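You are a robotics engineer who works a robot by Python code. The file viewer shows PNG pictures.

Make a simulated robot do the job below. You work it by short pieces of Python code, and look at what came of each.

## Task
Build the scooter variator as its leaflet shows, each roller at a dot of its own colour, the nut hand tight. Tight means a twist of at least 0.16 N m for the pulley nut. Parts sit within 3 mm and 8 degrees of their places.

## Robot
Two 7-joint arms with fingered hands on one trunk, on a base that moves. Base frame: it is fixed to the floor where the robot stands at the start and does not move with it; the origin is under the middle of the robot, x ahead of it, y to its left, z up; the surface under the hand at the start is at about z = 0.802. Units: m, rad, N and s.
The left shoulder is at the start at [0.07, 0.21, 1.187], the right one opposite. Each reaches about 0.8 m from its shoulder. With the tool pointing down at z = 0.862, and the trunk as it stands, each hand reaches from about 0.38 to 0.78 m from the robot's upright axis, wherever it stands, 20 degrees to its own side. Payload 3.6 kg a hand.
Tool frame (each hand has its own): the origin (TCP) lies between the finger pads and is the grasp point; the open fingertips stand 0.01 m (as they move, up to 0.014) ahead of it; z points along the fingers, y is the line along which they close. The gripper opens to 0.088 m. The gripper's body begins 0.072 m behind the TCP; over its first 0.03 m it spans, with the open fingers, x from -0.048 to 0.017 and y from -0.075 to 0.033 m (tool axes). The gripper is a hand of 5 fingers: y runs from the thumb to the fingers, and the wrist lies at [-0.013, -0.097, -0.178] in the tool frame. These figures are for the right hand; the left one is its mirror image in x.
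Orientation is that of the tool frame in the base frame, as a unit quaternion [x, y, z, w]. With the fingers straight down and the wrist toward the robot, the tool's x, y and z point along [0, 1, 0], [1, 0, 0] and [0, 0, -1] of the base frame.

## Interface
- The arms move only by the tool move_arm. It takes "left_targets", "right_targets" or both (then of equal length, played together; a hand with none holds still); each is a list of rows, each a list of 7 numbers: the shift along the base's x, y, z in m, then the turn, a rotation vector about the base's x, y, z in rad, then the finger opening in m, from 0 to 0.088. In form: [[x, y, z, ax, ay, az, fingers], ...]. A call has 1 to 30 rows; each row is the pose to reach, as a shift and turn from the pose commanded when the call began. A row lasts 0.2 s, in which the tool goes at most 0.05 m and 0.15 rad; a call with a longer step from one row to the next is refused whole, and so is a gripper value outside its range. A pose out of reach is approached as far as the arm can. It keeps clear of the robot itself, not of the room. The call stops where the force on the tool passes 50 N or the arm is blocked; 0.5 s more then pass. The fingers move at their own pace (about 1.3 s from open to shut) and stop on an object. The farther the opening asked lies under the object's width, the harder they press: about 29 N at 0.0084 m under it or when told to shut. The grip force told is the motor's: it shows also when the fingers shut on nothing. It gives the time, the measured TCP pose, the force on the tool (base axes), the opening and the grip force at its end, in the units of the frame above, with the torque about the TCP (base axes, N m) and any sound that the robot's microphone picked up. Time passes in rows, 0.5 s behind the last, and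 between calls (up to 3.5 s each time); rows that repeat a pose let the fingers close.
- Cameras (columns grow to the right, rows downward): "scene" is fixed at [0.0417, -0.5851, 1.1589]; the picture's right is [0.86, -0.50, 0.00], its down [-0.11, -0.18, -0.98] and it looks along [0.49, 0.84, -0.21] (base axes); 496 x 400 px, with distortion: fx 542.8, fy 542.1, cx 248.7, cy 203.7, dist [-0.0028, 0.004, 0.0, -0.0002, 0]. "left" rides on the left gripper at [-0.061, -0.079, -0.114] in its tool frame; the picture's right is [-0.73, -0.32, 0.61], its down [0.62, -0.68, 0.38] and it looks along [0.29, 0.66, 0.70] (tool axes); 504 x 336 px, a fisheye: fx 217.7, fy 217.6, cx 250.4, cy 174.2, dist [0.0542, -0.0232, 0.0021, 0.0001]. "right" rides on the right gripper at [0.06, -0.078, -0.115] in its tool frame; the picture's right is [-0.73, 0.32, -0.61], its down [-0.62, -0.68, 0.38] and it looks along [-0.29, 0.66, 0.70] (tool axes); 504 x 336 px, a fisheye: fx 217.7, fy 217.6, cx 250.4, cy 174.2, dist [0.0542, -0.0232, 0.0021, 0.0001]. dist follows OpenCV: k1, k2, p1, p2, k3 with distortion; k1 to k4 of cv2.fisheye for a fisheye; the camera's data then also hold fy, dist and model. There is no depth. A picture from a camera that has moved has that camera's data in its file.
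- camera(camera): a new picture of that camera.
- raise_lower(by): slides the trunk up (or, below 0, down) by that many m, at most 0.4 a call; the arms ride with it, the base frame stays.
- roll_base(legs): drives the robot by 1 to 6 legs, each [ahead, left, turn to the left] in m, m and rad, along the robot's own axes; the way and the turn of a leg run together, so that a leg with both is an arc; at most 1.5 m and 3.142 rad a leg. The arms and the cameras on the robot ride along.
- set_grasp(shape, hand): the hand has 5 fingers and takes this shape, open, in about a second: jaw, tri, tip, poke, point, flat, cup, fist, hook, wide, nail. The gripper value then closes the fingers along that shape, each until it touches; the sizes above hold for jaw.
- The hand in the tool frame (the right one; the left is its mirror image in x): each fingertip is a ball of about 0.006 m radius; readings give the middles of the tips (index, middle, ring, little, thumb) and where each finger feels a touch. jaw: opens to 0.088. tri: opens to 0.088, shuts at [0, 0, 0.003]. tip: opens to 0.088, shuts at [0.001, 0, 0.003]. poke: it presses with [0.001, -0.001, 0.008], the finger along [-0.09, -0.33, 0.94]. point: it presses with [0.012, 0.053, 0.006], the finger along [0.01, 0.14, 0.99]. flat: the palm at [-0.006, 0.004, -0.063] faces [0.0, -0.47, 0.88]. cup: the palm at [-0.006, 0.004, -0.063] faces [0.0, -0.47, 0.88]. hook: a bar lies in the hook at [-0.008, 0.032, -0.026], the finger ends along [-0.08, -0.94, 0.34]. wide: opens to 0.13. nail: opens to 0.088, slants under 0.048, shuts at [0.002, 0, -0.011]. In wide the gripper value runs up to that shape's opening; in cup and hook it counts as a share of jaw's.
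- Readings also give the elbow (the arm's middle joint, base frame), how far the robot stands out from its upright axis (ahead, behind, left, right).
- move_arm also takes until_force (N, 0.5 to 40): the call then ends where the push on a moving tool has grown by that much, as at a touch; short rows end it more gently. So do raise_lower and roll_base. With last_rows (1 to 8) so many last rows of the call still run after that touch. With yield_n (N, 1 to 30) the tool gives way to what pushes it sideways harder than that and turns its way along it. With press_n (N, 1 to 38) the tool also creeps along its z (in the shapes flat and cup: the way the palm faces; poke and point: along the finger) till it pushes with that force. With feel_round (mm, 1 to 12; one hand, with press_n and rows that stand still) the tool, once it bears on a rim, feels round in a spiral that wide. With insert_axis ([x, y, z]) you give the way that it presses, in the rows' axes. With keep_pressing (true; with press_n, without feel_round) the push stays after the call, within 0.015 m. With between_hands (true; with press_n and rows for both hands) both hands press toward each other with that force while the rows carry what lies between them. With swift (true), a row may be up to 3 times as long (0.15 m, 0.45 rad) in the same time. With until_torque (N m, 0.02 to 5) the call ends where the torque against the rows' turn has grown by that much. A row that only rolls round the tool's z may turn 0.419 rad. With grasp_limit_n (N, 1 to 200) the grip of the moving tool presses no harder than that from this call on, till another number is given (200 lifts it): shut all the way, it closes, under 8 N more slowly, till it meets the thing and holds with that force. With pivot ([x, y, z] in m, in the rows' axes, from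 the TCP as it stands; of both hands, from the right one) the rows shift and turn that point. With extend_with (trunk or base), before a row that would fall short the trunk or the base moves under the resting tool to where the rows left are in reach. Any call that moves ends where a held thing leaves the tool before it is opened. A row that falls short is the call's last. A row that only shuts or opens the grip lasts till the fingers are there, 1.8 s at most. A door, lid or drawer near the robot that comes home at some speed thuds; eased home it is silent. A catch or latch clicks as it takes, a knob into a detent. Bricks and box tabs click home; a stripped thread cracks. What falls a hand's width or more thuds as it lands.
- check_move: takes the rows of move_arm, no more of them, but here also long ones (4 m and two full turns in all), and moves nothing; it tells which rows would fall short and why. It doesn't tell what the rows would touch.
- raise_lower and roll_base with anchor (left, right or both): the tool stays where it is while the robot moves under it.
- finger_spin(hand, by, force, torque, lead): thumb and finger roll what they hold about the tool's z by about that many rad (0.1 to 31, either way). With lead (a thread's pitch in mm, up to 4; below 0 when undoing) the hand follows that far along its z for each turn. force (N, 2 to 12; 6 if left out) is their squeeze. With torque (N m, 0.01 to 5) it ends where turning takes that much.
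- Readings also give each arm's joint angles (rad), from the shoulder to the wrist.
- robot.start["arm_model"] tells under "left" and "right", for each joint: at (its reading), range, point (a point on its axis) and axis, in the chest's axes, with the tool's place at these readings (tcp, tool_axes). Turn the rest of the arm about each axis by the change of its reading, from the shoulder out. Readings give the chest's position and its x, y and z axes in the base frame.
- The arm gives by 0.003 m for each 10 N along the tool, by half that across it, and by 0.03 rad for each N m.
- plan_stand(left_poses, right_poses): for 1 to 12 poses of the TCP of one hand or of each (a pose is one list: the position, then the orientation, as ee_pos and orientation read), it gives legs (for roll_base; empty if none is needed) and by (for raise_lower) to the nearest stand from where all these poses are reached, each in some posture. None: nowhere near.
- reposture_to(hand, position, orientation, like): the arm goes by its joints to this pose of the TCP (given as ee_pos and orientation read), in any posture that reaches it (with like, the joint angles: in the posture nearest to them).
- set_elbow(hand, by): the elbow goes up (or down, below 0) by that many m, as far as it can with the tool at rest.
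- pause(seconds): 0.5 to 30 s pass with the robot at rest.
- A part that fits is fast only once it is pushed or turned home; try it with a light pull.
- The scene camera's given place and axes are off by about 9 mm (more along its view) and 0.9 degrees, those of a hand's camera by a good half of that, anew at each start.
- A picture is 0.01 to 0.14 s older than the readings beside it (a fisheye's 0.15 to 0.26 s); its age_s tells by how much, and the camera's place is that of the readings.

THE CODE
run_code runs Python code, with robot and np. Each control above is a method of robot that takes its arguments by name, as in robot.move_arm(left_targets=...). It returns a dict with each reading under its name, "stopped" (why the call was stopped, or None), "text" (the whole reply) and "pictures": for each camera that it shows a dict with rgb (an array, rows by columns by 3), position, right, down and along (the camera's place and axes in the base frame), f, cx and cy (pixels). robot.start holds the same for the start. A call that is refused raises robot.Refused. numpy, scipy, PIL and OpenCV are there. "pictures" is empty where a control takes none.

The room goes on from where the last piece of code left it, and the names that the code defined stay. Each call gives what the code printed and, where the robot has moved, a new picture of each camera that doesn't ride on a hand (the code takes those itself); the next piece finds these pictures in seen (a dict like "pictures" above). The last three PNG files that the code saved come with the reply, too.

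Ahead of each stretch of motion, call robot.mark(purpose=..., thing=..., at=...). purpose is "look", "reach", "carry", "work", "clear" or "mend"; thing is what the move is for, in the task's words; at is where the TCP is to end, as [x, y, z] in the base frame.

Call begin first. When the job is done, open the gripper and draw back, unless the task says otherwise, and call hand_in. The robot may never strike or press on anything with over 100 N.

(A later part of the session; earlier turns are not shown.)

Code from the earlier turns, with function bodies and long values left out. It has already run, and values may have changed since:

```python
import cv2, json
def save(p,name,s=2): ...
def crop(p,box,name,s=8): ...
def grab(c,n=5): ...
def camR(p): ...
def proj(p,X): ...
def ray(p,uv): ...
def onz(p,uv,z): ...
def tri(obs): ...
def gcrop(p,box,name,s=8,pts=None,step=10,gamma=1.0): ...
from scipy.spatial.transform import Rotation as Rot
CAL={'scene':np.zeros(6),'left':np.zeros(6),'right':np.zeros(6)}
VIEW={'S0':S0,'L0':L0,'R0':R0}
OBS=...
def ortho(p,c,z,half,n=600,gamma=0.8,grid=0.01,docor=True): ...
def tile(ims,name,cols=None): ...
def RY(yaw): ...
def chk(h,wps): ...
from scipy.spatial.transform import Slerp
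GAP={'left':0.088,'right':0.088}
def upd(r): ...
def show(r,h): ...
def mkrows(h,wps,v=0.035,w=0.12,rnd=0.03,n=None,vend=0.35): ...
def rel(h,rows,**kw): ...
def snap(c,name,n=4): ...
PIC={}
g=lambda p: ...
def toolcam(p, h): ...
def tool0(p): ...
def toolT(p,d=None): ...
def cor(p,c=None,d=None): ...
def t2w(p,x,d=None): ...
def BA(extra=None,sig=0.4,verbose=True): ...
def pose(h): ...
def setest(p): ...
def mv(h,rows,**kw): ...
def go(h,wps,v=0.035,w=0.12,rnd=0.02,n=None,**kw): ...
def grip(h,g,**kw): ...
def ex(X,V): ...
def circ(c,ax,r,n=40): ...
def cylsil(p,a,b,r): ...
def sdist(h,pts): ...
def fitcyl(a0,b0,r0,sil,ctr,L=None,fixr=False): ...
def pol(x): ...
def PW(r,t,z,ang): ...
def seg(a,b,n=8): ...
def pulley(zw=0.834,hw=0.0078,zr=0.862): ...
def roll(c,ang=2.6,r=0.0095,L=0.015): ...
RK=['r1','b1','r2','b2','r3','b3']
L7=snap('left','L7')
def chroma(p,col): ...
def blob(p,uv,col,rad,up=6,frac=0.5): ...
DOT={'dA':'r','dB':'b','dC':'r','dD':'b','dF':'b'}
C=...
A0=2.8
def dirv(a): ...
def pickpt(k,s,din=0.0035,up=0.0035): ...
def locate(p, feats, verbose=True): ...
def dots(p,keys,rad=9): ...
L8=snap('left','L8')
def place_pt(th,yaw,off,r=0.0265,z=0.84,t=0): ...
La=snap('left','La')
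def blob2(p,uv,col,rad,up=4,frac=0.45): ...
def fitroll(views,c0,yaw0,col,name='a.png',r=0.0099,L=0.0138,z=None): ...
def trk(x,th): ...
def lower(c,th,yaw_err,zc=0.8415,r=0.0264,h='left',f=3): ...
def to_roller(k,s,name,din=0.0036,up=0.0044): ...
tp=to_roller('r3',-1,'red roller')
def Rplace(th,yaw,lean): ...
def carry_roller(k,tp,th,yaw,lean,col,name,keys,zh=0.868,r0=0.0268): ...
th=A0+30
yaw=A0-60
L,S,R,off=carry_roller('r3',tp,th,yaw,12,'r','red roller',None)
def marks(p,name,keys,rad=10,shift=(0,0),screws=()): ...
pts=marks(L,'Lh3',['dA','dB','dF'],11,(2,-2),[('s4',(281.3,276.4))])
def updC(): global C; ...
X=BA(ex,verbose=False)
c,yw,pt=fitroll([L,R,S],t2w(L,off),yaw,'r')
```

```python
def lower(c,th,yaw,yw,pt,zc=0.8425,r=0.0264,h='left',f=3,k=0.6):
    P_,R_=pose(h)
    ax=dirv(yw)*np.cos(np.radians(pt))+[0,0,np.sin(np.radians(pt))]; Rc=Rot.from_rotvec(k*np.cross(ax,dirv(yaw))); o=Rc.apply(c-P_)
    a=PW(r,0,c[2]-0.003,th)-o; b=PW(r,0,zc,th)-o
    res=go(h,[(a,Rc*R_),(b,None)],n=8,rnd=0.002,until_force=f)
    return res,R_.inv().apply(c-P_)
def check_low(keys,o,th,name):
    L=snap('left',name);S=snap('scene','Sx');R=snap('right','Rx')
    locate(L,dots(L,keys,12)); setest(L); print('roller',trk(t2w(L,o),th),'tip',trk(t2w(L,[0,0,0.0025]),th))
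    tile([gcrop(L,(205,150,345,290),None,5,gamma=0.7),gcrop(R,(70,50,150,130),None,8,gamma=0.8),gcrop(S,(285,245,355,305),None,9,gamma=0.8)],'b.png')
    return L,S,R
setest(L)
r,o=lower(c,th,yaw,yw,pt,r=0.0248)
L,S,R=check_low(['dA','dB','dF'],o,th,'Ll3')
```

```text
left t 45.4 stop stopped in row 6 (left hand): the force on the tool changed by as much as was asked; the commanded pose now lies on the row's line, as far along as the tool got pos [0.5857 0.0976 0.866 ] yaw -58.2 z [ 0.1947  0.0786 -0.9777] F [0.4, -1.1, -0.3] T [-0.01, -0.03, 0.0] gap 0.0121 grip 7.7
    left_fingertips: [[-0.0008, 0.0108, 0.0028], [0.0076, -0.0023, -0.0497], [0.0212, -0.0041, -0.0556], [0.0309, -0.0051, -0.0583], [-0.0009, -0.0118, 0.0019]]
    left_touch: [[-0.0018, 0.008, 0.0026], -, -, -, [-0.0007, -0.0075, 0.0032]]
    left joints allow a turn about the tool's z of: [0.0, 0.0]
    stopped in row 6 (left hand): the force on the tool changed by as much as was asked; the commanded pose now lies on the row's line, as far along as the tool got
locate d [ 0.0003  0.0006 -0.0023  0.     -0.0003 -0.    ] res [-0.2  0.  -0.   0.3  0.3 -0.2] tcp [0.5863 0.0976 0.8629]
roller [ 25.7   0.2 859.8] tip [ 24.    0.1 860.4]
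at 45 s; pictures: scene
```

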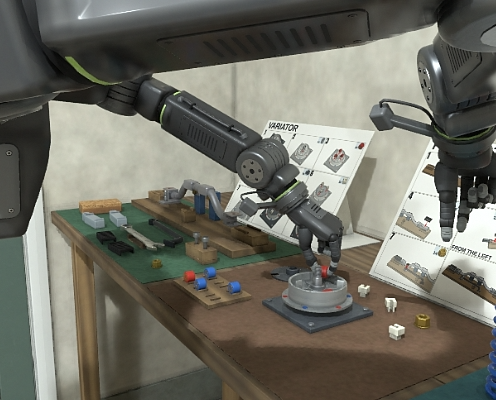

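View /workdir/runs/start0/b.png

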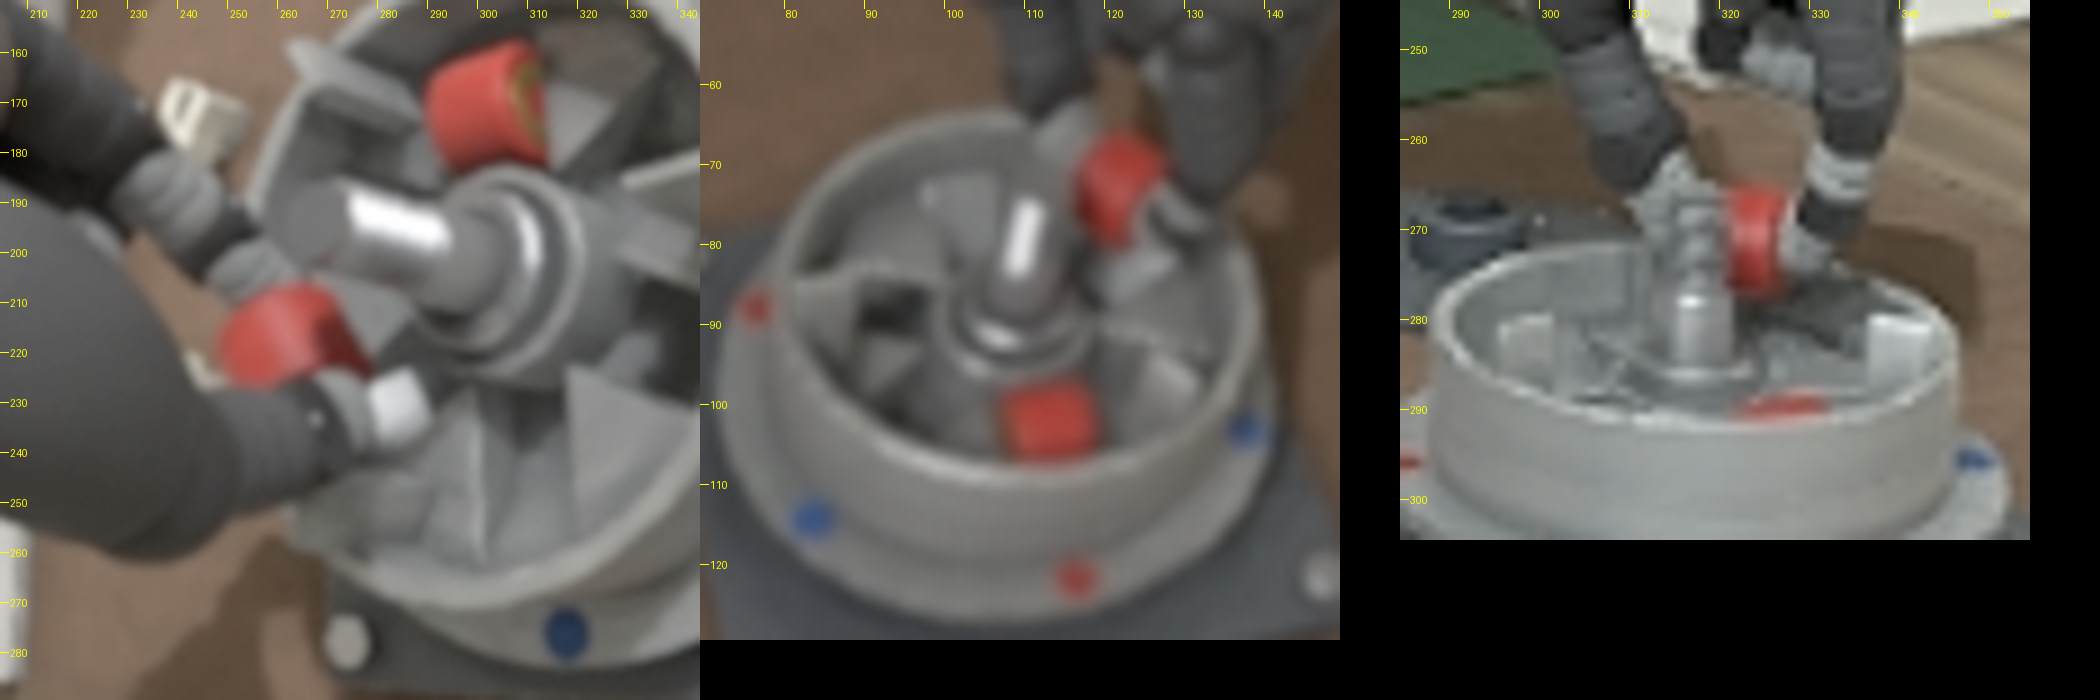

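```python
for i in range(3):
    q=robot.camera(camera='left'); print({k:v for k,v in q.items() if k!='pictures'},q['pictures']['left']['age_s'],q['pictures']['left']['position'])
L2=snap('left','tmp'); print([x[1] for x in dots(L2,['dA','dB','dF'],12)],[x[1] for x in dots(L,['dA','dB','dF'],12)])
locate(L2,dots(L2,['dA','dB','dF'],12)); print(L['position'],L2['position'])
```

```text
{'stopped': None, 'text': 'taken', 'taken': ''} 0.21 [0.4723 0.1227 0.9608]
{'stopped': None, 'text': 'taken', 'taken': ''} 0.21 [0.4723 0.1227 0.9608]
{'stopped': None, 'text': 'taken', 'taken': ''} 0.21 [0.4723 0.1227 0.9608]
[array([375.3842, 232.422 ]), array([363.0725, 157.8577]), array([317.7958, 276.5803])] [array([375.3931, 232.4232]), array([363.0848, 157.8609]), array([317.8162, 276.5797])]
locate d [ 0.0003  0.0006 -0.0023  0.     -0.0003 -0.    ] res [-0.2  0.  -0.   0.3  0.3 -0.2] tcp [0.5863 0.0976 0.8629]
[0.4723 0.1227 0.9608] [0.4723 0.1227 0.9608]
at 45 s; pictures: none, as the robot has not moved
```

```python
NP=[0]
def nm(): NP[0]+=1; return 'p%d.png'%NP[0]
def check_low(keys,o,th,name):
    L=snap('left',name);S=snap('scene','Sx');R=snap('right','Rx')
    locate(L,dots(L,keys,12)); setest(L); print('roller',trk(t2w(L,o),th),'tip',trk(t2w(L,[0,0,0.0025]),th))
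    tile([gcrop(L,(205,150,345,290),None,4,gamma=0.7),gcrop(R,(70,50,150,130),None,7,gamma=0.8),gcrop(S,(285,245,355,305),None,8,gamma=0.8)],nm())
    return L,S,R
d=-0.0018*dirv(th)
rows=[list(d+[0,0,z])+[0,0,0,0] for z in [0.0003,-0.002,-0.005,-0.008,-0.011,-0.0135,-0.0155]]
r=mv('left',rows,until_force=3)
L,S,R=check_low(['dA','dB','dF'],o,th,'Ll3')
```

```text
left t 47.2 stop None pos [0.5835 0.0974 0.85  ] yaw -58.2 z [ 0.1953  0.0766 -0.9778] F [-0.5, -0.7, -0.2] T [0.0, 0.04, 0.01] gap 0.0128 grip 7.9
    left_fingertips: [[-0.0008, 0.0108, 0.0028], [0.0076, -0.0023, -0.0497], [0.0212, -0.0041, -0.0556], [0.0309, -0.0051, -0.0583], [0.0003, -0.0123, 0.0019]]
    left_touch: [[-0.0008, 0.0078, 0.0025], -, -, -, [0.0, -0.0072, 0.0019]]
    left joints allow a turn about the tool's z of: [0.0, -2.793]
locate d [ 0.0006 -0.0005 -0.0002 -0.0001 -0.      0.0001] res [-0.1 -0.   0.   0.   0.1 -0.1] tcp [0.5841 0.097  0.8502]
roller [ 23.6   0.8 847.1] tip [ 21.9   0.7 847.7]
at 47 s; pictures: scene, p1.png
```

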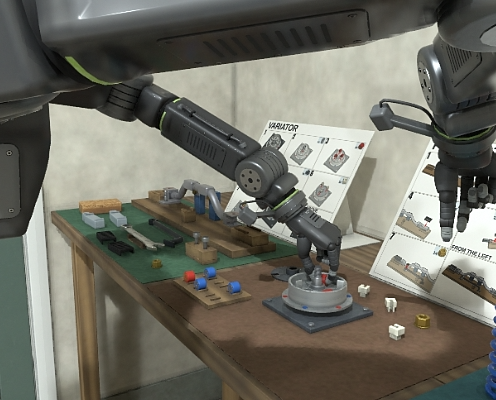

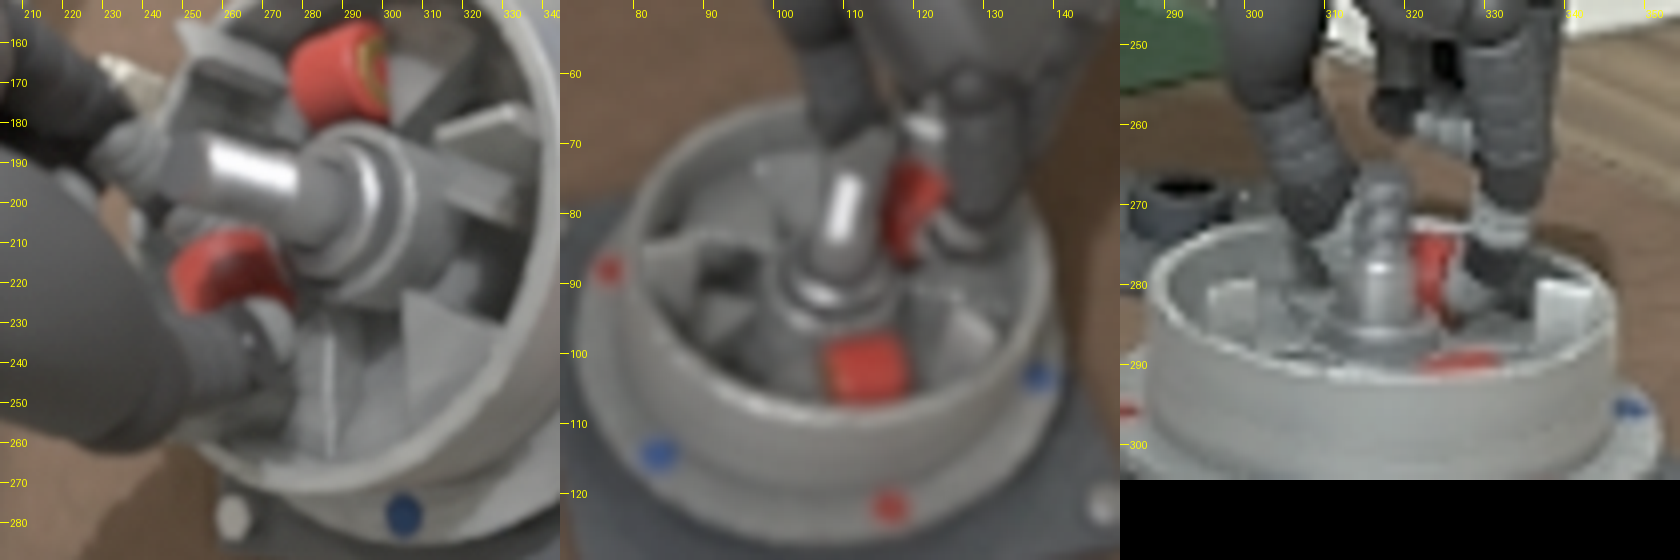

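```python
d=0.0013*dirv(th)-0.0008*dirv(th+90)
rows=[list(d*a+[0,0,z])+[0,0,0,0] for a,z in [(0.7,-0.0008),(1,-0.002),(1.1,-0.0032),(1.2,-0.0042)]]
r=mv('left',rows,until_force=3)
L,S,R=check_low(['dA','dB','dF'],o,th,'Ll3')
```

```text
left t 48.8 stop stopped in row 4 (left hand): the force on the tool changed by as much as was asked; the commanded pose now lies on the row's line, as far along as the tool got pos [0.5852 0.0973 0.8475] yaw -58.2 z [ 0.1941  0.0805 -0.9777] F [0.4, 0.6, -1.0] T [0.02, 0.01, -0.01] gap 0.0129 grip 7.8
    left_fingertips: [[-0.0008, 0.0108, 0.0028], [0.0076, -0.0023, -0.0497], [0.0212, -0.0041, -0.0556], [0.0309, -0.0051, -0.0583], [0.0003, -0.0123, 0.0019]]
    left_touch: [[-0.0002, 0.0069, 0.003], -, -, -, [-0.0009, -0.0086, 0.0018]]
    left joints allow a turn about the tool's z of: [0.0, 0.0]
    stopped in row 4 (left hand): the force on the tool changed by as much as was asked; the commanded pose now lies on the row's line, as far along as the tool got
locate d [ 0.0003  0.0002 -0.001  -0.0002 -0.0001  0.0001] res [-0.1  0.  -0.   0.1  0.2 -0.1] tcp [0.5853 0.0968 0.8457]
roller [ 24.5  -0.  842.6] tip [ 22.7  -0.1 843.3]
at 49 s; pictures: scene, p2.png
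```

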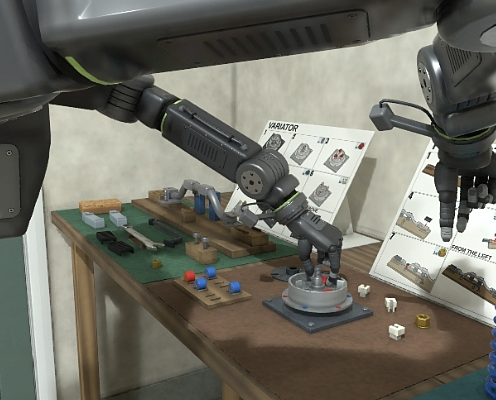

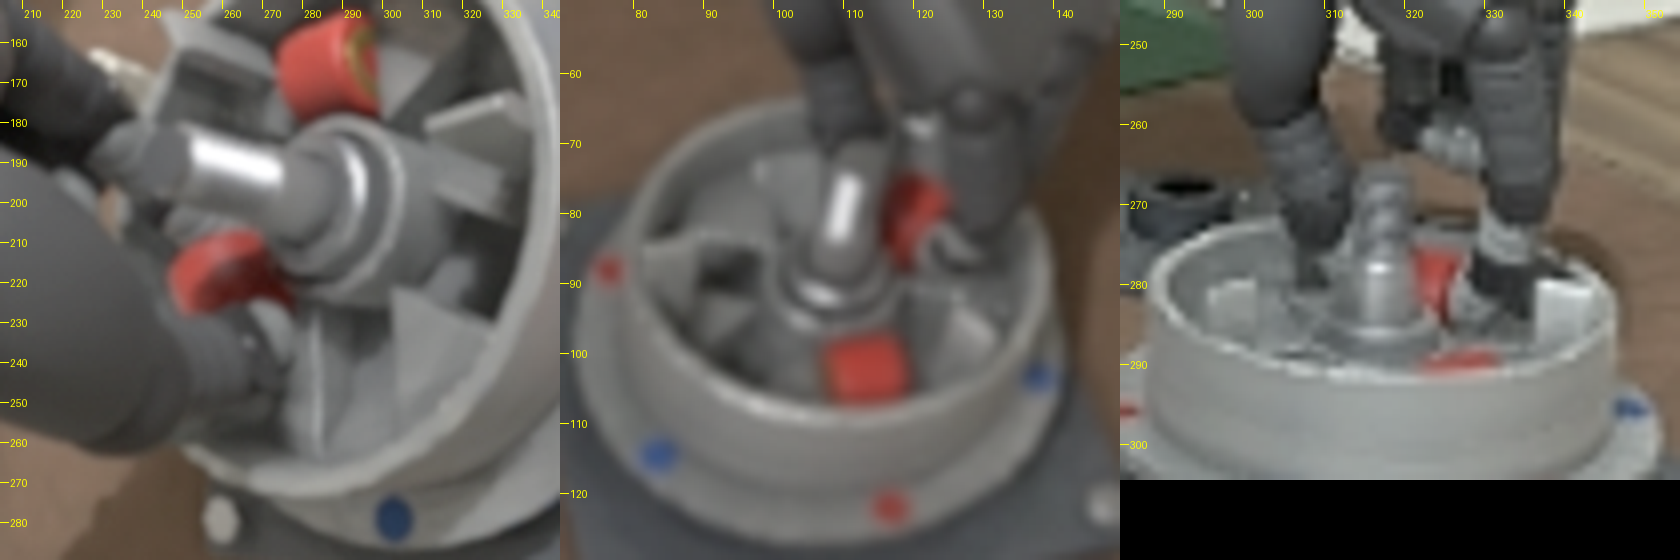

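```python
_mk=mkrows
def mkrows(h,wps,v=0.035,w=0.12,rnd=0.03,n=None,vend=0.35):
    rows=_mk(h,wps,v,w,rnd,n,vend)
    if n is None: # a last, very short step so that the pictures show the hand at rest
        pre=rows[-1].copy(); pre[:6]=rows[-1,:6]+0.04*(rows[-2,:6]-rows[-1,:6]); rows=np.r_[rows[:-1],[pre],rows[-1:]]
    return rows
def release(name,g=0.0175):
    robot.mark(purpose='clear',thing=name,at=list(pose('left')[0]+[0,0,0.06]))
    return grip('left',g)
def to_roller(k,s,name,din=0.0036,up=0.0044):
    tp=pickpt(k,s,din,up); P_,R_=pose('left')
    robot.mark(purpose='reach',thing=name,at=list(tp))
    w=[(P_+[0,0,0.035],None,GAP['left']),([P_[0],P_[1],0.912],None,0.020),(np.r_[0.35*P_[:2]+0.65*tp[:2],0.905],A0,0.026),(tp+[0,0,0.035],A0,0.026),(tp,A0,0.026)]
    r=go('left',w,v=0.03,w=0.125,rnd=0.014)
    L=snap('left','Lp_'+k);S=snap('scene','Sp_'+k)
    locate(L,dots(L,['dA','dB','dF'],7)); setest(L)
    P_,R_=toolT(L); print('roller in tool',R_.T@(X[k]-P_),'want',R_.T@(X[k]-tp))
    m=np.concatenate([roll(X[j],A0,r=0.01,L=0.014) for j in RK]); u,v=proj(cor(S),X[k])[0].astype(int)
    R=snap('right','Rp_'+k)
    tile([gcrop(L,(215,170,315,270),None,6,pts=proj(cor(L),m),gamma=0.8),gcrop(S,(u-25,v-30,u+25,v+20),None,12,gamma=0.8,pts=proj(cor(S),roll(X[k],A0,r=0.01,L=0.014))),gcrop(R,(70,55,145,130),None,8,gamma=0.7)],nm())
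    return tp
r=release('red roller')
tp=to_roller('r1',-1,'red roller',din=0.005,up=0.004)
```

```text
meas-cmd mm [-0.7 -0.9  1.6] rot [-0.0002  0.0002  0.0007]
left t 49.5 stop None pos [0.5851 0.0965 0.8462] yaw -58.2 z [ 0.1943  0.0805 -0.9776] F [-0.9, -1.3, -0.6] T [-0.05, 0.02, 0.02] gap 0.0148 grip 0.0
    left_mean force: [-0.29, 0.57, -0.17]
    left_fingertips: [[-0.0003, 0.013, 0.0027], [0.0076, -0.0023, -0.0497], [0.0212, -0.0041, -0.0556], [0.0309, -0.0051, -0.0583], [-0.0013, -0.0144, 0.0024]]
    left_touch: [-, -, -, -, [0.0018, -0.015, 0.0025]]
    right_mean force: [0.09, 0.34, 0.11]
    left joints allow a turn about the tool's z of: [0.0, 0.0]
   meas-cmd mm [-1.3  0.4  0.6] rot [-0.0012 -0.0071 -0.0008]
left t 53.7 stop None pos [0.4263 0.2793 0.8264] yaw 2.8 z [ 0.0021 -0.0004 -1.    ] F [-0.3, 0.4, -0.4] T [0.01, 0.01, -0.01] gap 0.026 grip 0.0
    left_fingertips: [[0.0001, 0.0192, 0.0038], [0.0076, -0.0027, -0.0406], [0.0203, -0.0066, -0.0474], [0.0314, -0.0069, -0.0519], [0.0001, -0.0193, 0.0019]]
    left joints allow a turn about the tool's z of: [0.524, -0.524]
locate d [ 0.0003 -0.0001  0.0002 -0.0003 -0.      0.0002] res [-0.1 -0.  -0.1 -0.   0.1 -0. ] tcp [0.4264 0.2787 0.8268]
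roller in tool [0.005  0.0002 0.0077] want [ 0.0045 -0.0001  0.007 ]
at 54 s; pictures: scene, p3.png
```

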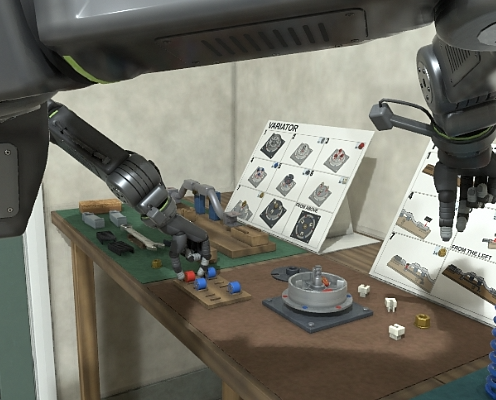

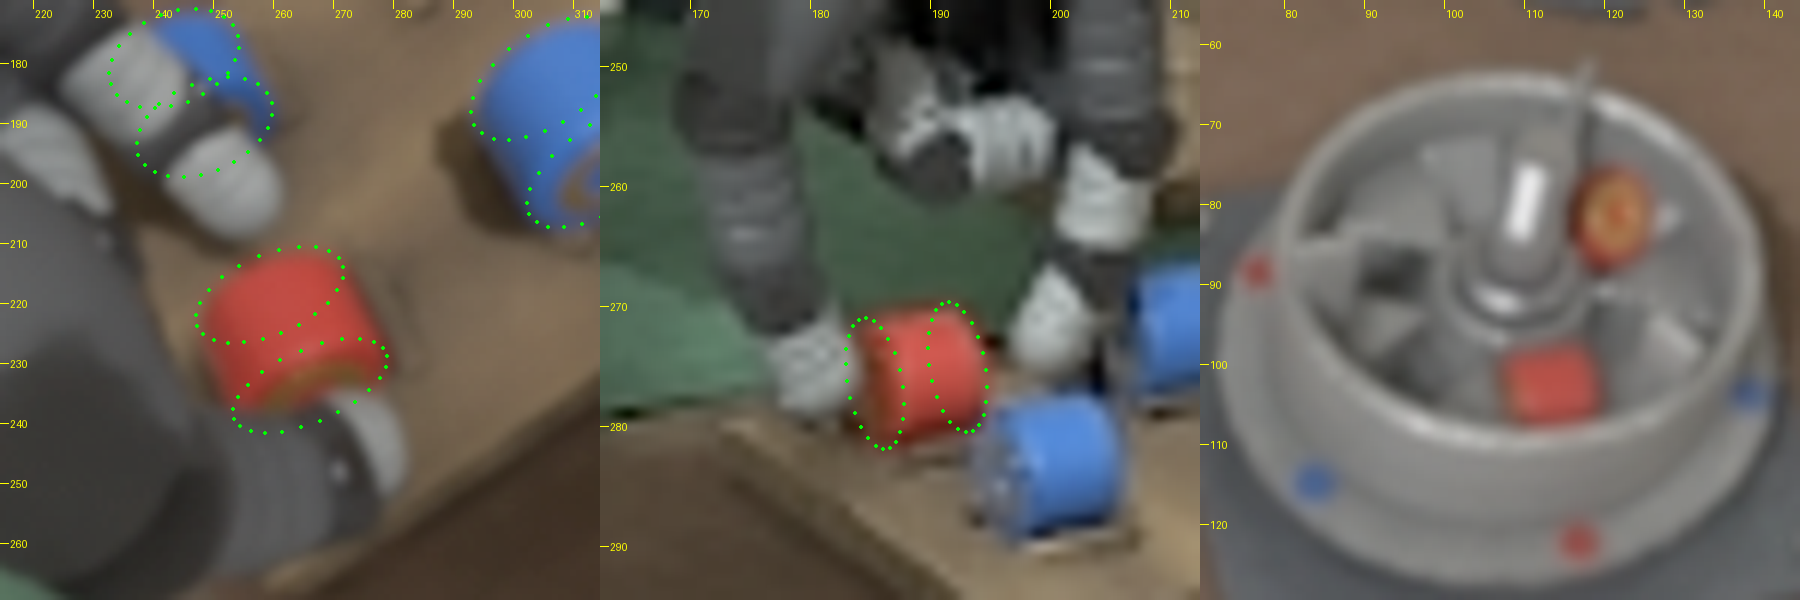

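```python
R=PIC['Rp_r1'];S=PIC['Sp_r1'];L=PIC['Lp_r1']
locate(R,dots(R,['dA','dB','dC','dD'],6))
u,v=proj(cor(L),PW(0.026,0,0.845,th))[0].astype(int)
tile([gcrop(R,(100,62,140,102),None,15,gamma=0.7,step=5),gcrop(S,(305,260,345,300),None,15,gamma=0.8,step=5),gcrop(L,(u-20,v-20,u+20,v+20),None,15,gamma=0.8,step=5)],nm())
```

```text
locate d [-0.0005 -0.     -0.0003 -0.0004  0.0003  0.001 ] res [ 0.1  0.  -0.1  0.1  0.1  0.1 -0.3 -0.3] tcp [ 0.5708 -0.1623  1.0008]
at 54 s; pictures: p4.png
```

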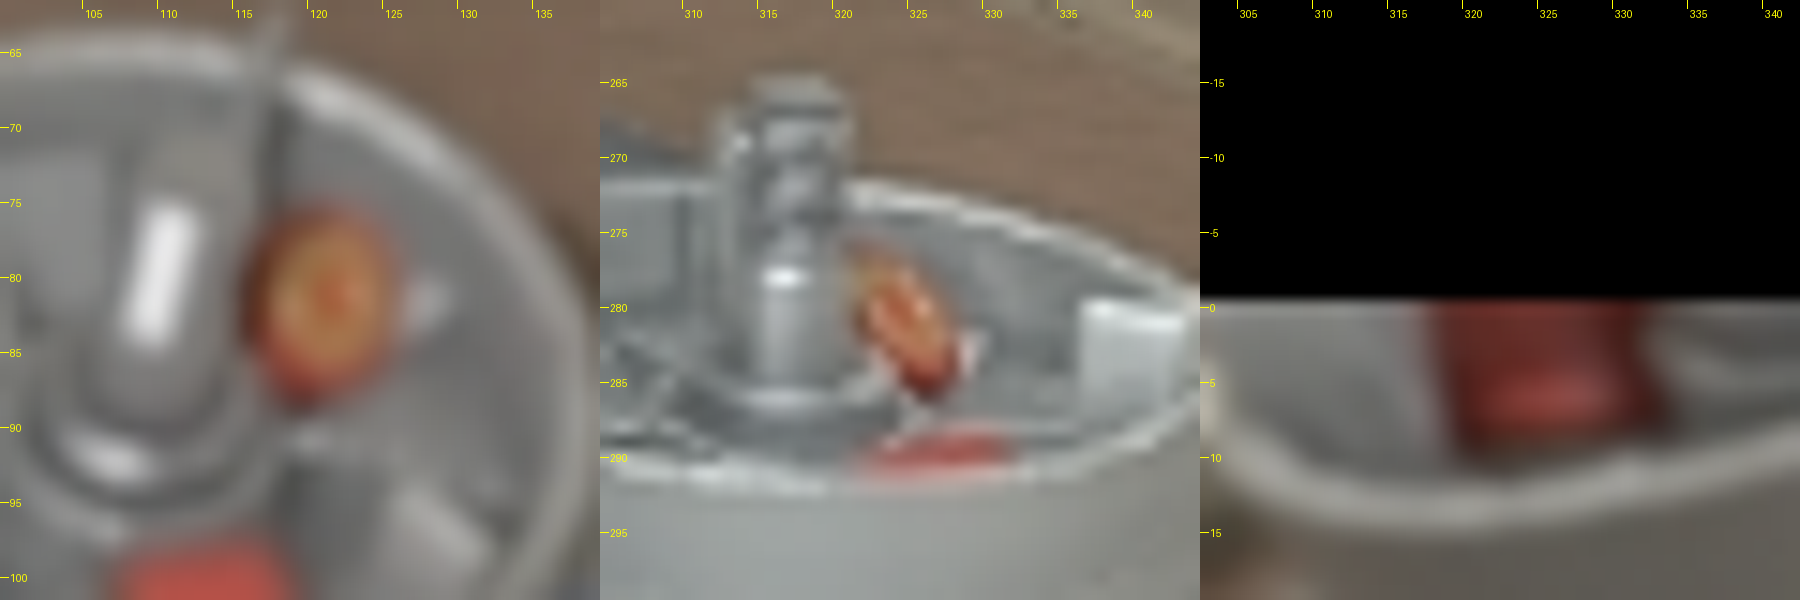

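```python
def carry_roller(k,tp,th,yaw,lean,name,zh=0.868,r0=0.0262,corr=True):
    P_,R_=pose('left'); d=tp-P_; Rp=Rplace(th,yaw,lean)
    if not corr: tp=P_.copy()
    off=RY(A0).inv().apply(X[k]-tp)-[0.0007,0,0.002]
    hp=PW(r0,0,zh,th)-Rp.apply(off); t=chk('left',[(hp,Rp),(hp-[0,0,0.03],Rp)]).split('\n')[0]; print(t); assert t.startswith('every')
    r=mv('left',([list(d)+[0,0,0,0.021],list(d)+[0,0,0,0]] if corr else [[0,0,0,0,0,0,0]]),grasp_limit_n=8)
    assert r['left_finger_gap']>0.008
    robot.mark(purpose='carry',thing=name,at=list(PW(r0,0,0.842,th)-Rp.apply(off)))
    Rm=Slerp([0,1],Rot.concatenate([RY(A0),Rp]))(0.4)
    r=go('left',[(tp+[0,0,0.035],A0),(np.r_[0.55*tp[:2]+0.45*hp[:2],0.915],Rm),([hp[0],hp[1],0.912],Rp),(hp,Rp)],v=0.03,w=0.125,rnd=0.016)
    L=snap('left','Lh_'+k);S=snap('scene','Sh_'+k);R=snap('right','Rh_'+k)
    m=pulley(zw=0.8355,hw=0.0083,zr=0.86)
    tile([gcrop(L,(170,110,400,336),None,4,gamma=0.7,pts=np.r_[proj(cor(L),m),proj(cor(L),[X[j] for j in DOT])]),gcrop(R,(60,40,160,135),None,5,gamma=0.8),gcrop(S,(275,235,365,315),None,7,gamma=0.8)],nm())
    return L,S,R,off
th=A0+150; yaw=A0+60
L,S,R,off=carry_roller('r1',tp,th,yaw,12,'red roller',corr=False)
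```

```text
every row is in reach
   meas-cmd mm [-1.   1.1  0.1] rot [0.001  0.0007 0.0018]
left t 55.3 stop None pos [0.4261 0.279  0.8269] yaw 2.7 z [ 0.0076 -0.002  -1.    ] F [0.3, 0.8, 0.3] T [0.02, 0.03, 0.0] gap 0.0091 grip 7.6
    left_mean force: [0.0, 0.08, 0.06]
    left_fingertips: [[-0.0008, 0.0088, 0.0037], [0.007, -0.0026, -0.0453], [0.021, -0.0053, -0.0511], [0.03, -0.0068, -0.0567], [-0.0004, -0.0131, 0.0015]]
    left_touch: [[-0.0009, 0.0063, 0.0021], -, -, -, [0.0001, -0.0092, 0.0018]]
    right_mean force: [0.05, 0.04, -0.07]
    left joints allow a turn about the tool's z of: [0.524, -0.524]
   meas-cmd mm [-1.9  0.3 -1.2] rot [ 0.0005  0.007  -0.0003]
left t 59.3 stop None pos [0.5474 0.0941 0.8723] yaw 62.8 z [-0.187   0.0952 -0.9777] F [-0.3, 0.2, -0.5] T [0.0, 0.04, 0.02] gap 0.0095 grip 7.9
    left_fingertips: [[-0.0008, 0.0088, 0.0037], [0.0076, -0.0024, -0.0495], [0.0215, -0.0039, -0.0561], [0.0308, -0.0047, -0.06], [-0.0004, -0.0131, 0.0015]]
    left_touch: [[-0.0014, 0.0059, 0.0028], -, -, -, [-0.0003, -0.0088, 0.0021]]
    left joints allow a turn about the tool's z of: [1.571, -0.175]
at 59 s; pictures: scene
```

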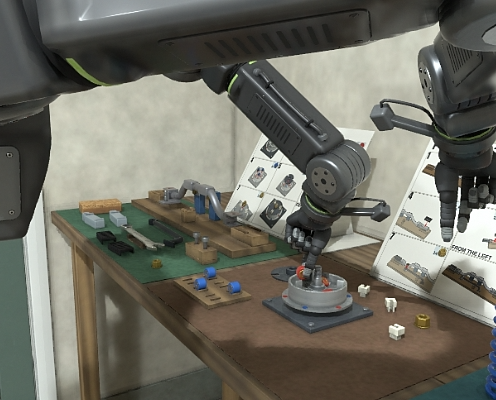

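View /workdir/runs/start0/p5.png

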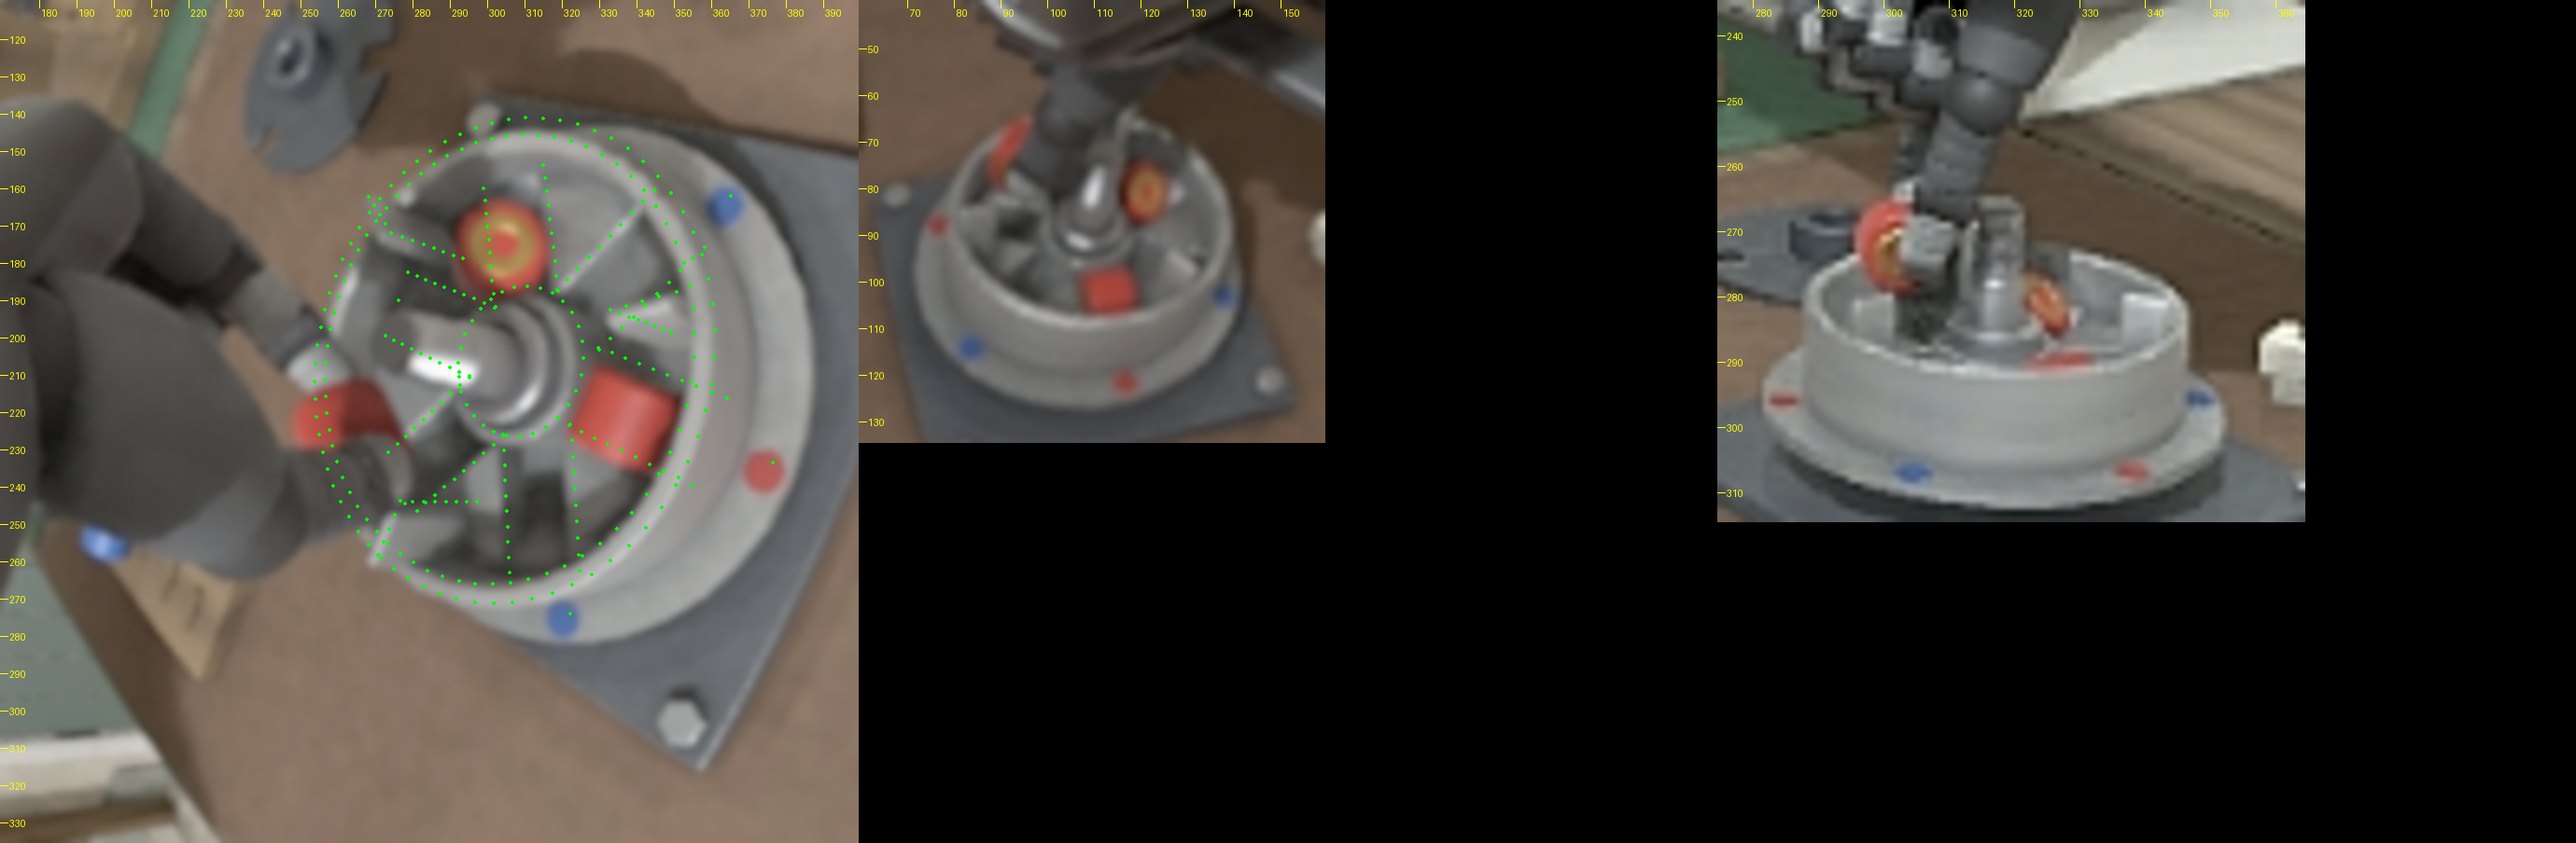

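```python
pts=marks(L,'Lh1',['dB','dC','dD'],11,(-2,2),[('s1',(351.8,303)),('s4',(299,141.5))])
OBS['s4'].pop('Lh1')
X=BA(ex,verbose=False); updC(); print(CAL,L['d'])
print({k:np.round(proj(cor(L),X[k])[0]-OBS[k]['Lh1'],1) for k in OBS if 'Lh1' in OBS[k]})
locate(R,dots(R,['dA','dB','dC','dD'],6))
c,yw,pt=fitroll([L,R,S],t2w(L,off),yaw,'r',name=nm()); print(trk(c,th), toolT(L)[1].T@(c-toolT(L)[0]),off,trk(t2w(L,[0,0,0.0025]),th))
Lh1,Rh1,Sh1=L,R,S
# tilted roller: its upper face
fc,_=tri([(cor(L),(304.4,174.8)),(cor(R),(121.3,81.3)),(cor(S),(324.6,281))]); print(trk(fc,A0+30),_)
def tilted(fc,tilt,yawoff=0,th=A0+30):
    n=-dirv(th+90+yawoff)*np.cos(np.radians(tilt))+np.array([0,0,np.sin(np.radians(tilt))]); return np.r_[circ(fc,n,0.01,30),circ(fc-0.0145*n,n,0.01,16)]
m=tilted(fc,45)
tile([gcrop(L,(280,152,330,202),None,12,gamma=0.7,step=5,pts=proj(cor(L),m)),gcrop(R,(100,62,140,102),None,15,gamma=0.7,step=5,pts=proj(cor(R),m)),gcrop(S,(305,260,345,300),None,15,gamma=0.8,step=5,pts=proj(cor(S),m))],nm())
```

```text
C [0.566  0.0845]
{'scene': array([ 0.0083, -0.0084,  0.0047, -0.0046, -0.0074, -0.0132]), 'left': array([-0.007 , -0.0046, -0.0035,  0.004 , -0.0036,  0.0123]), 'right': array([-0.0003, -0.0037,  0.0025, -0.0096, -0.0062, -0.0118])} [ 0.0009 -0.0002 -0.0001 -0.0001 -0.0004  0.0008]
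{'dB': array([ 0.1, -0.2]), 'dC': array([ 0.1, -0.1]), 'dD': array([-0.2, -0. ]), 's1': array([0.1, 0.2])}
locate d [-0.0004 -0.0004 -0.0006 -0.0013  0.0003  0.0007] res [ 0.2  0.1 -0.   0.1  0.1  0.1 -0.3 -0.1] tcp [ 0.5708 -0.1636  1.0005]
roller [0.5444 0.1101 0.866 ] yaw 86.2 pitch -0.2 med res 3.87
[ 30.9 -12.9 866. ] [0.009  0.0126 0.0077] [0.0043 0.0003 0.0057] [ 21.1  -0.3 869.2]
[ 25.6  -3.4 843.8] [array([ 1.1, -0. ]), array([ 0.1, -0.1]), array([-0.4, -0.3])]
at 59 s; pictures: p6.png, p7.png
```

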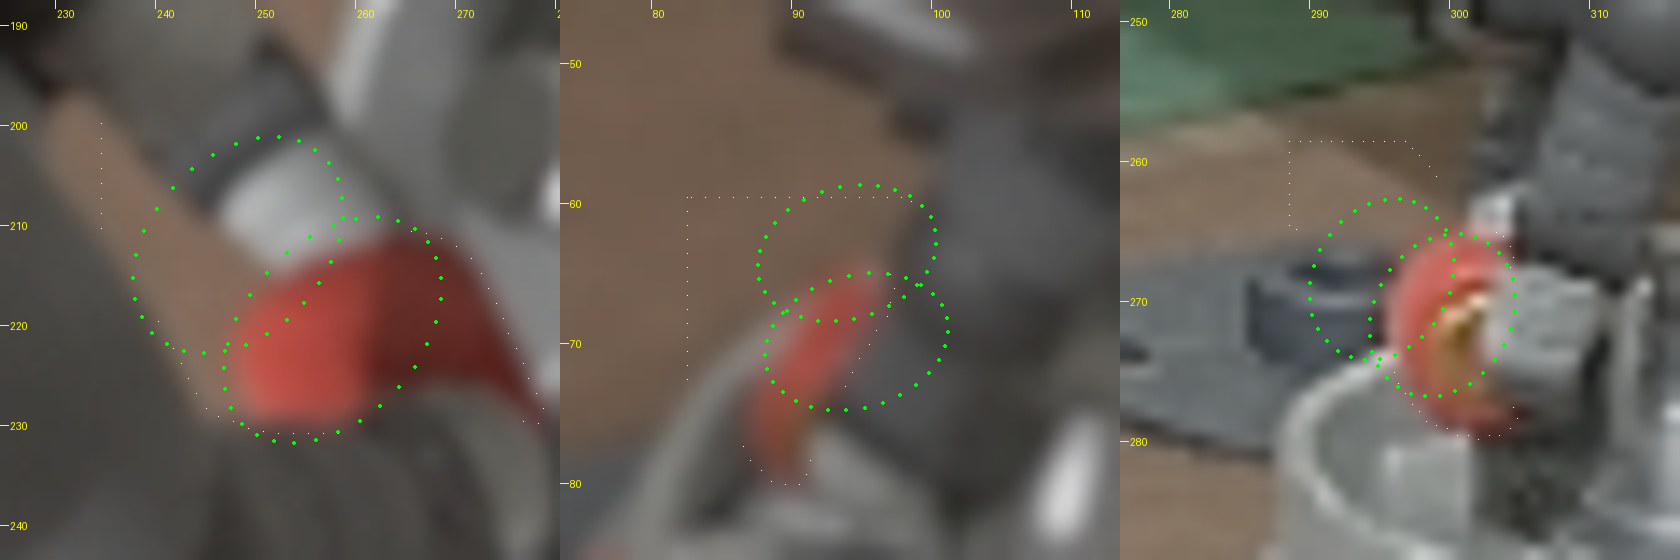

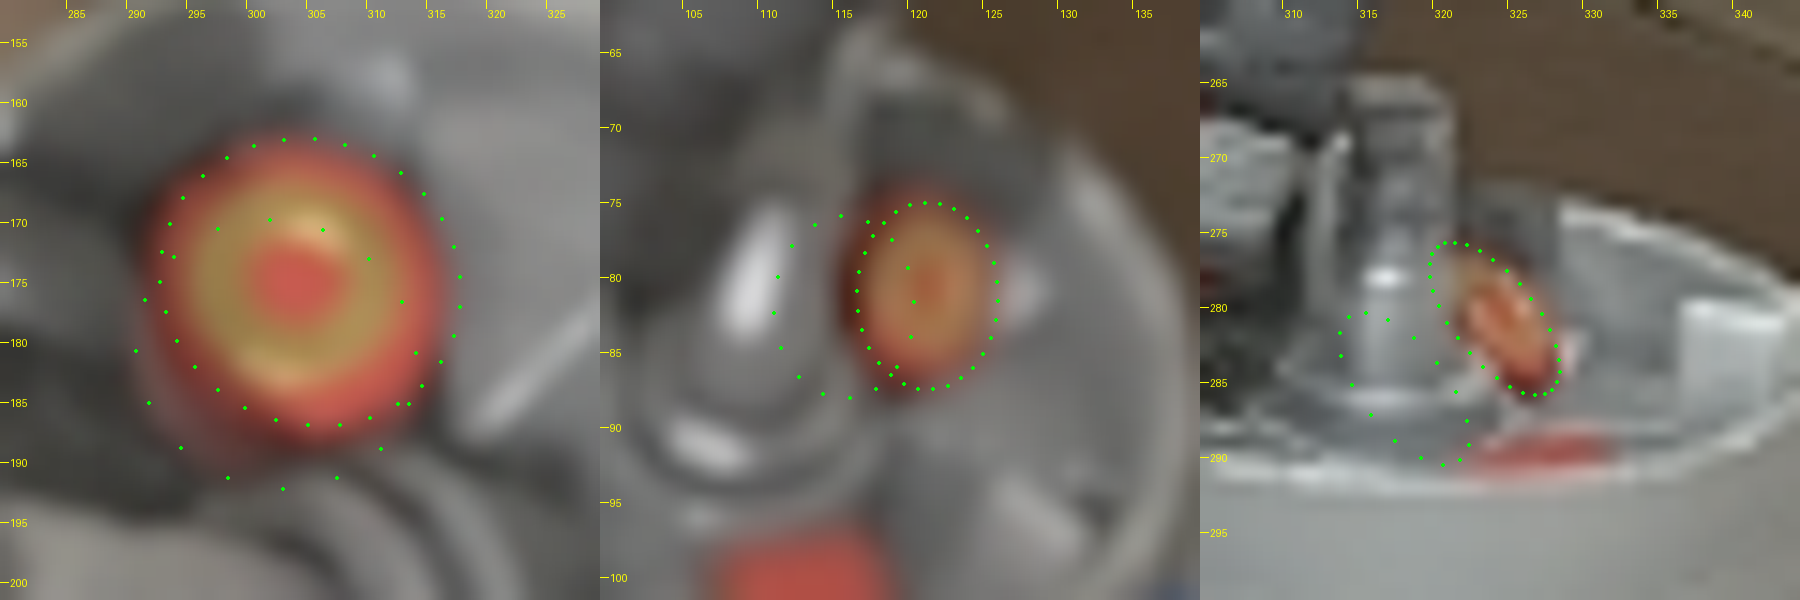

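```python
def blob2(p,uv,col,rad,up=4):
    u0,v0=int(max(0,uv[0]-rad)),int(max(0,uv[1]-rad)); a=p['rgb'][v0:int(uv[1]+rad+1),u0:int(uv[0]+rad+1)].astype(np.float32)
    c=(a[...,0]-a[...,1])/(a[...,0]+a[...,1]+10) if col=='r' else (a[...,2]-a[...,0])/(a[...,0]+a[...,2]+10)
    c=cv2.resize(c,None,fx=up,fy=up,interpolation=cv2.INTER_CUBIC)
    m=(c>(0.215 if col=='r' else 0.17)).astype(np.uint8)
    cs,_=cv2.findContours(m,cv2.RETR_EXTERNAL,cv2.CHAIN_APPROX_NONE)
    k=max(cs,key=lambda q:cv2.contourArea(q)/(1+np.sum(((q[:,0].mean(0)+.5)/up-.5+[u0,v0]-uv)**2)/rad**2*8))
    hl=cv2.convexHull(k); k=k[:,0]
    keep=np.array([cv2.pointPolygonTest(hl,(float(a),float(b)),True)<0.5*up for a,b in k])
    k=k[keep]; k=k[::max(1,len(k)//40)]
    return (k+.5)/up-.5+[u0,v0]
c,yw,pt=fitroll([L,R,S],t2w(L,off),yaw,'r',name=nm(),L=0.0143); print(trk(c,th), toolT(L)[1].T@(c-toolT(L)[0]),off,trk(t2w(L,[0,0,0.0025]),th))
```

```text
roller [0.5428 0.0941 0.868 ] yaw 59.9 pitch -0.1 med res 0.28
[ 25.    2.1 868. ] [ 0.0036 -0.0024  0.0045] [0.0043 0.0003 0.0057] [ 21.1  -0.3 869.2]
at 59 s; pictures: p8.png
```

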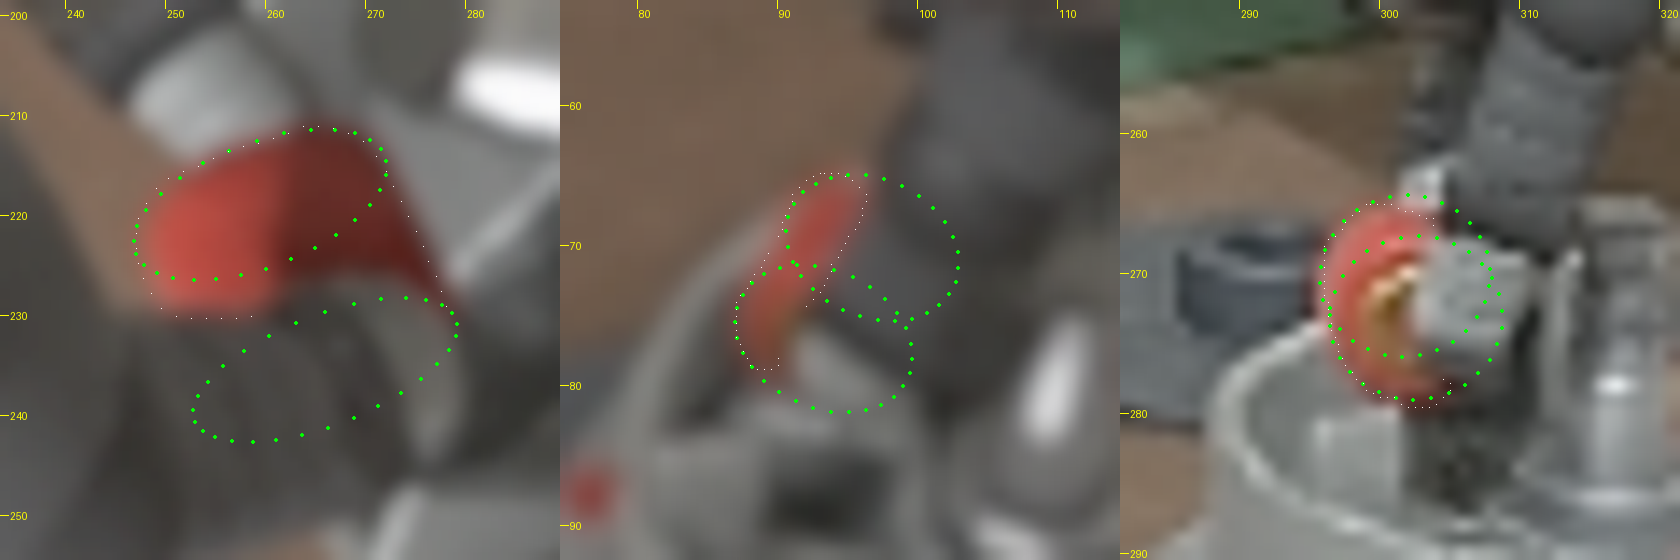

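```python
def lower(c,th,yaw,yw,pt,zc=0.8425,r=0.0264,h='left',f=3,k=0.6):
    P_,R_=pose(h)
    ax=dirv(yw)*np.cos(np.radians(pt))+[0,0,np.sin(np.radians(pt))]; Rc=Rot.from_rotvec(k*np.cross(ax,dirv(yaw))); o=Rc.apply(c-P_)
    a=PW(r,0,c[2]-0.002,th)-o-P_; b=PW(r,0,zc,th)-o-P_
    rows=[list(a+(b-a)*s)+list(Rc.as_rotvec())+[0] for s in [0,0.12,0.3,0.5,0.68,0.83,0.94,0.995,1]]
    return mv(h,rows,until_force=f),R_.inv().apply(c-P_)
setest(L); c=c-0.0004*dirv(th+90)
r,o=lower(c,th,yaw,yw,pt,r=0.0257,zc=0.842)
L,S,R=check_low(['dB','dC','dD'],o,th,'Ll1')
```

```text
left t 61.4 stop None pos [0.5495 0.0963 0.8468] yaw 64.9 z [-0.1935  0.092  -0.9768] F [-0.8, -0.1, 1.6] T [0.02, -0.01, 0.0] gap 0.0089 grip 7.9
    left_fingertips: [[-0.0011, 0.0079, 0.0033], [0.0076, -0.0024, -0.0495], [0.0215, -0.0039, -0.0561], [0.0308, -0.0047, -0.06], [-0.0005, -0.0143, 0.0031]]
    left_touch: [[-0.0015, 0.0061, 0.0046], -, -, -, [0.0003, -0.0095, 0.0034]]
    left joints allow a turn about the tool's z of: [1.571, -0.175]
locate d [-0.0005  0.0005 -0.0001  0.0001 -0.     -0.0001] res [ 0.  -0.1  0.   0.1 -0.1  0.1] tcp [0.5489 0.0967 0.846 ]
roller [ 25.2  -0.9 842.3] tip [ 21.3  -3.  843.5]
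at 61 s; pictures: scene, p9.png
```

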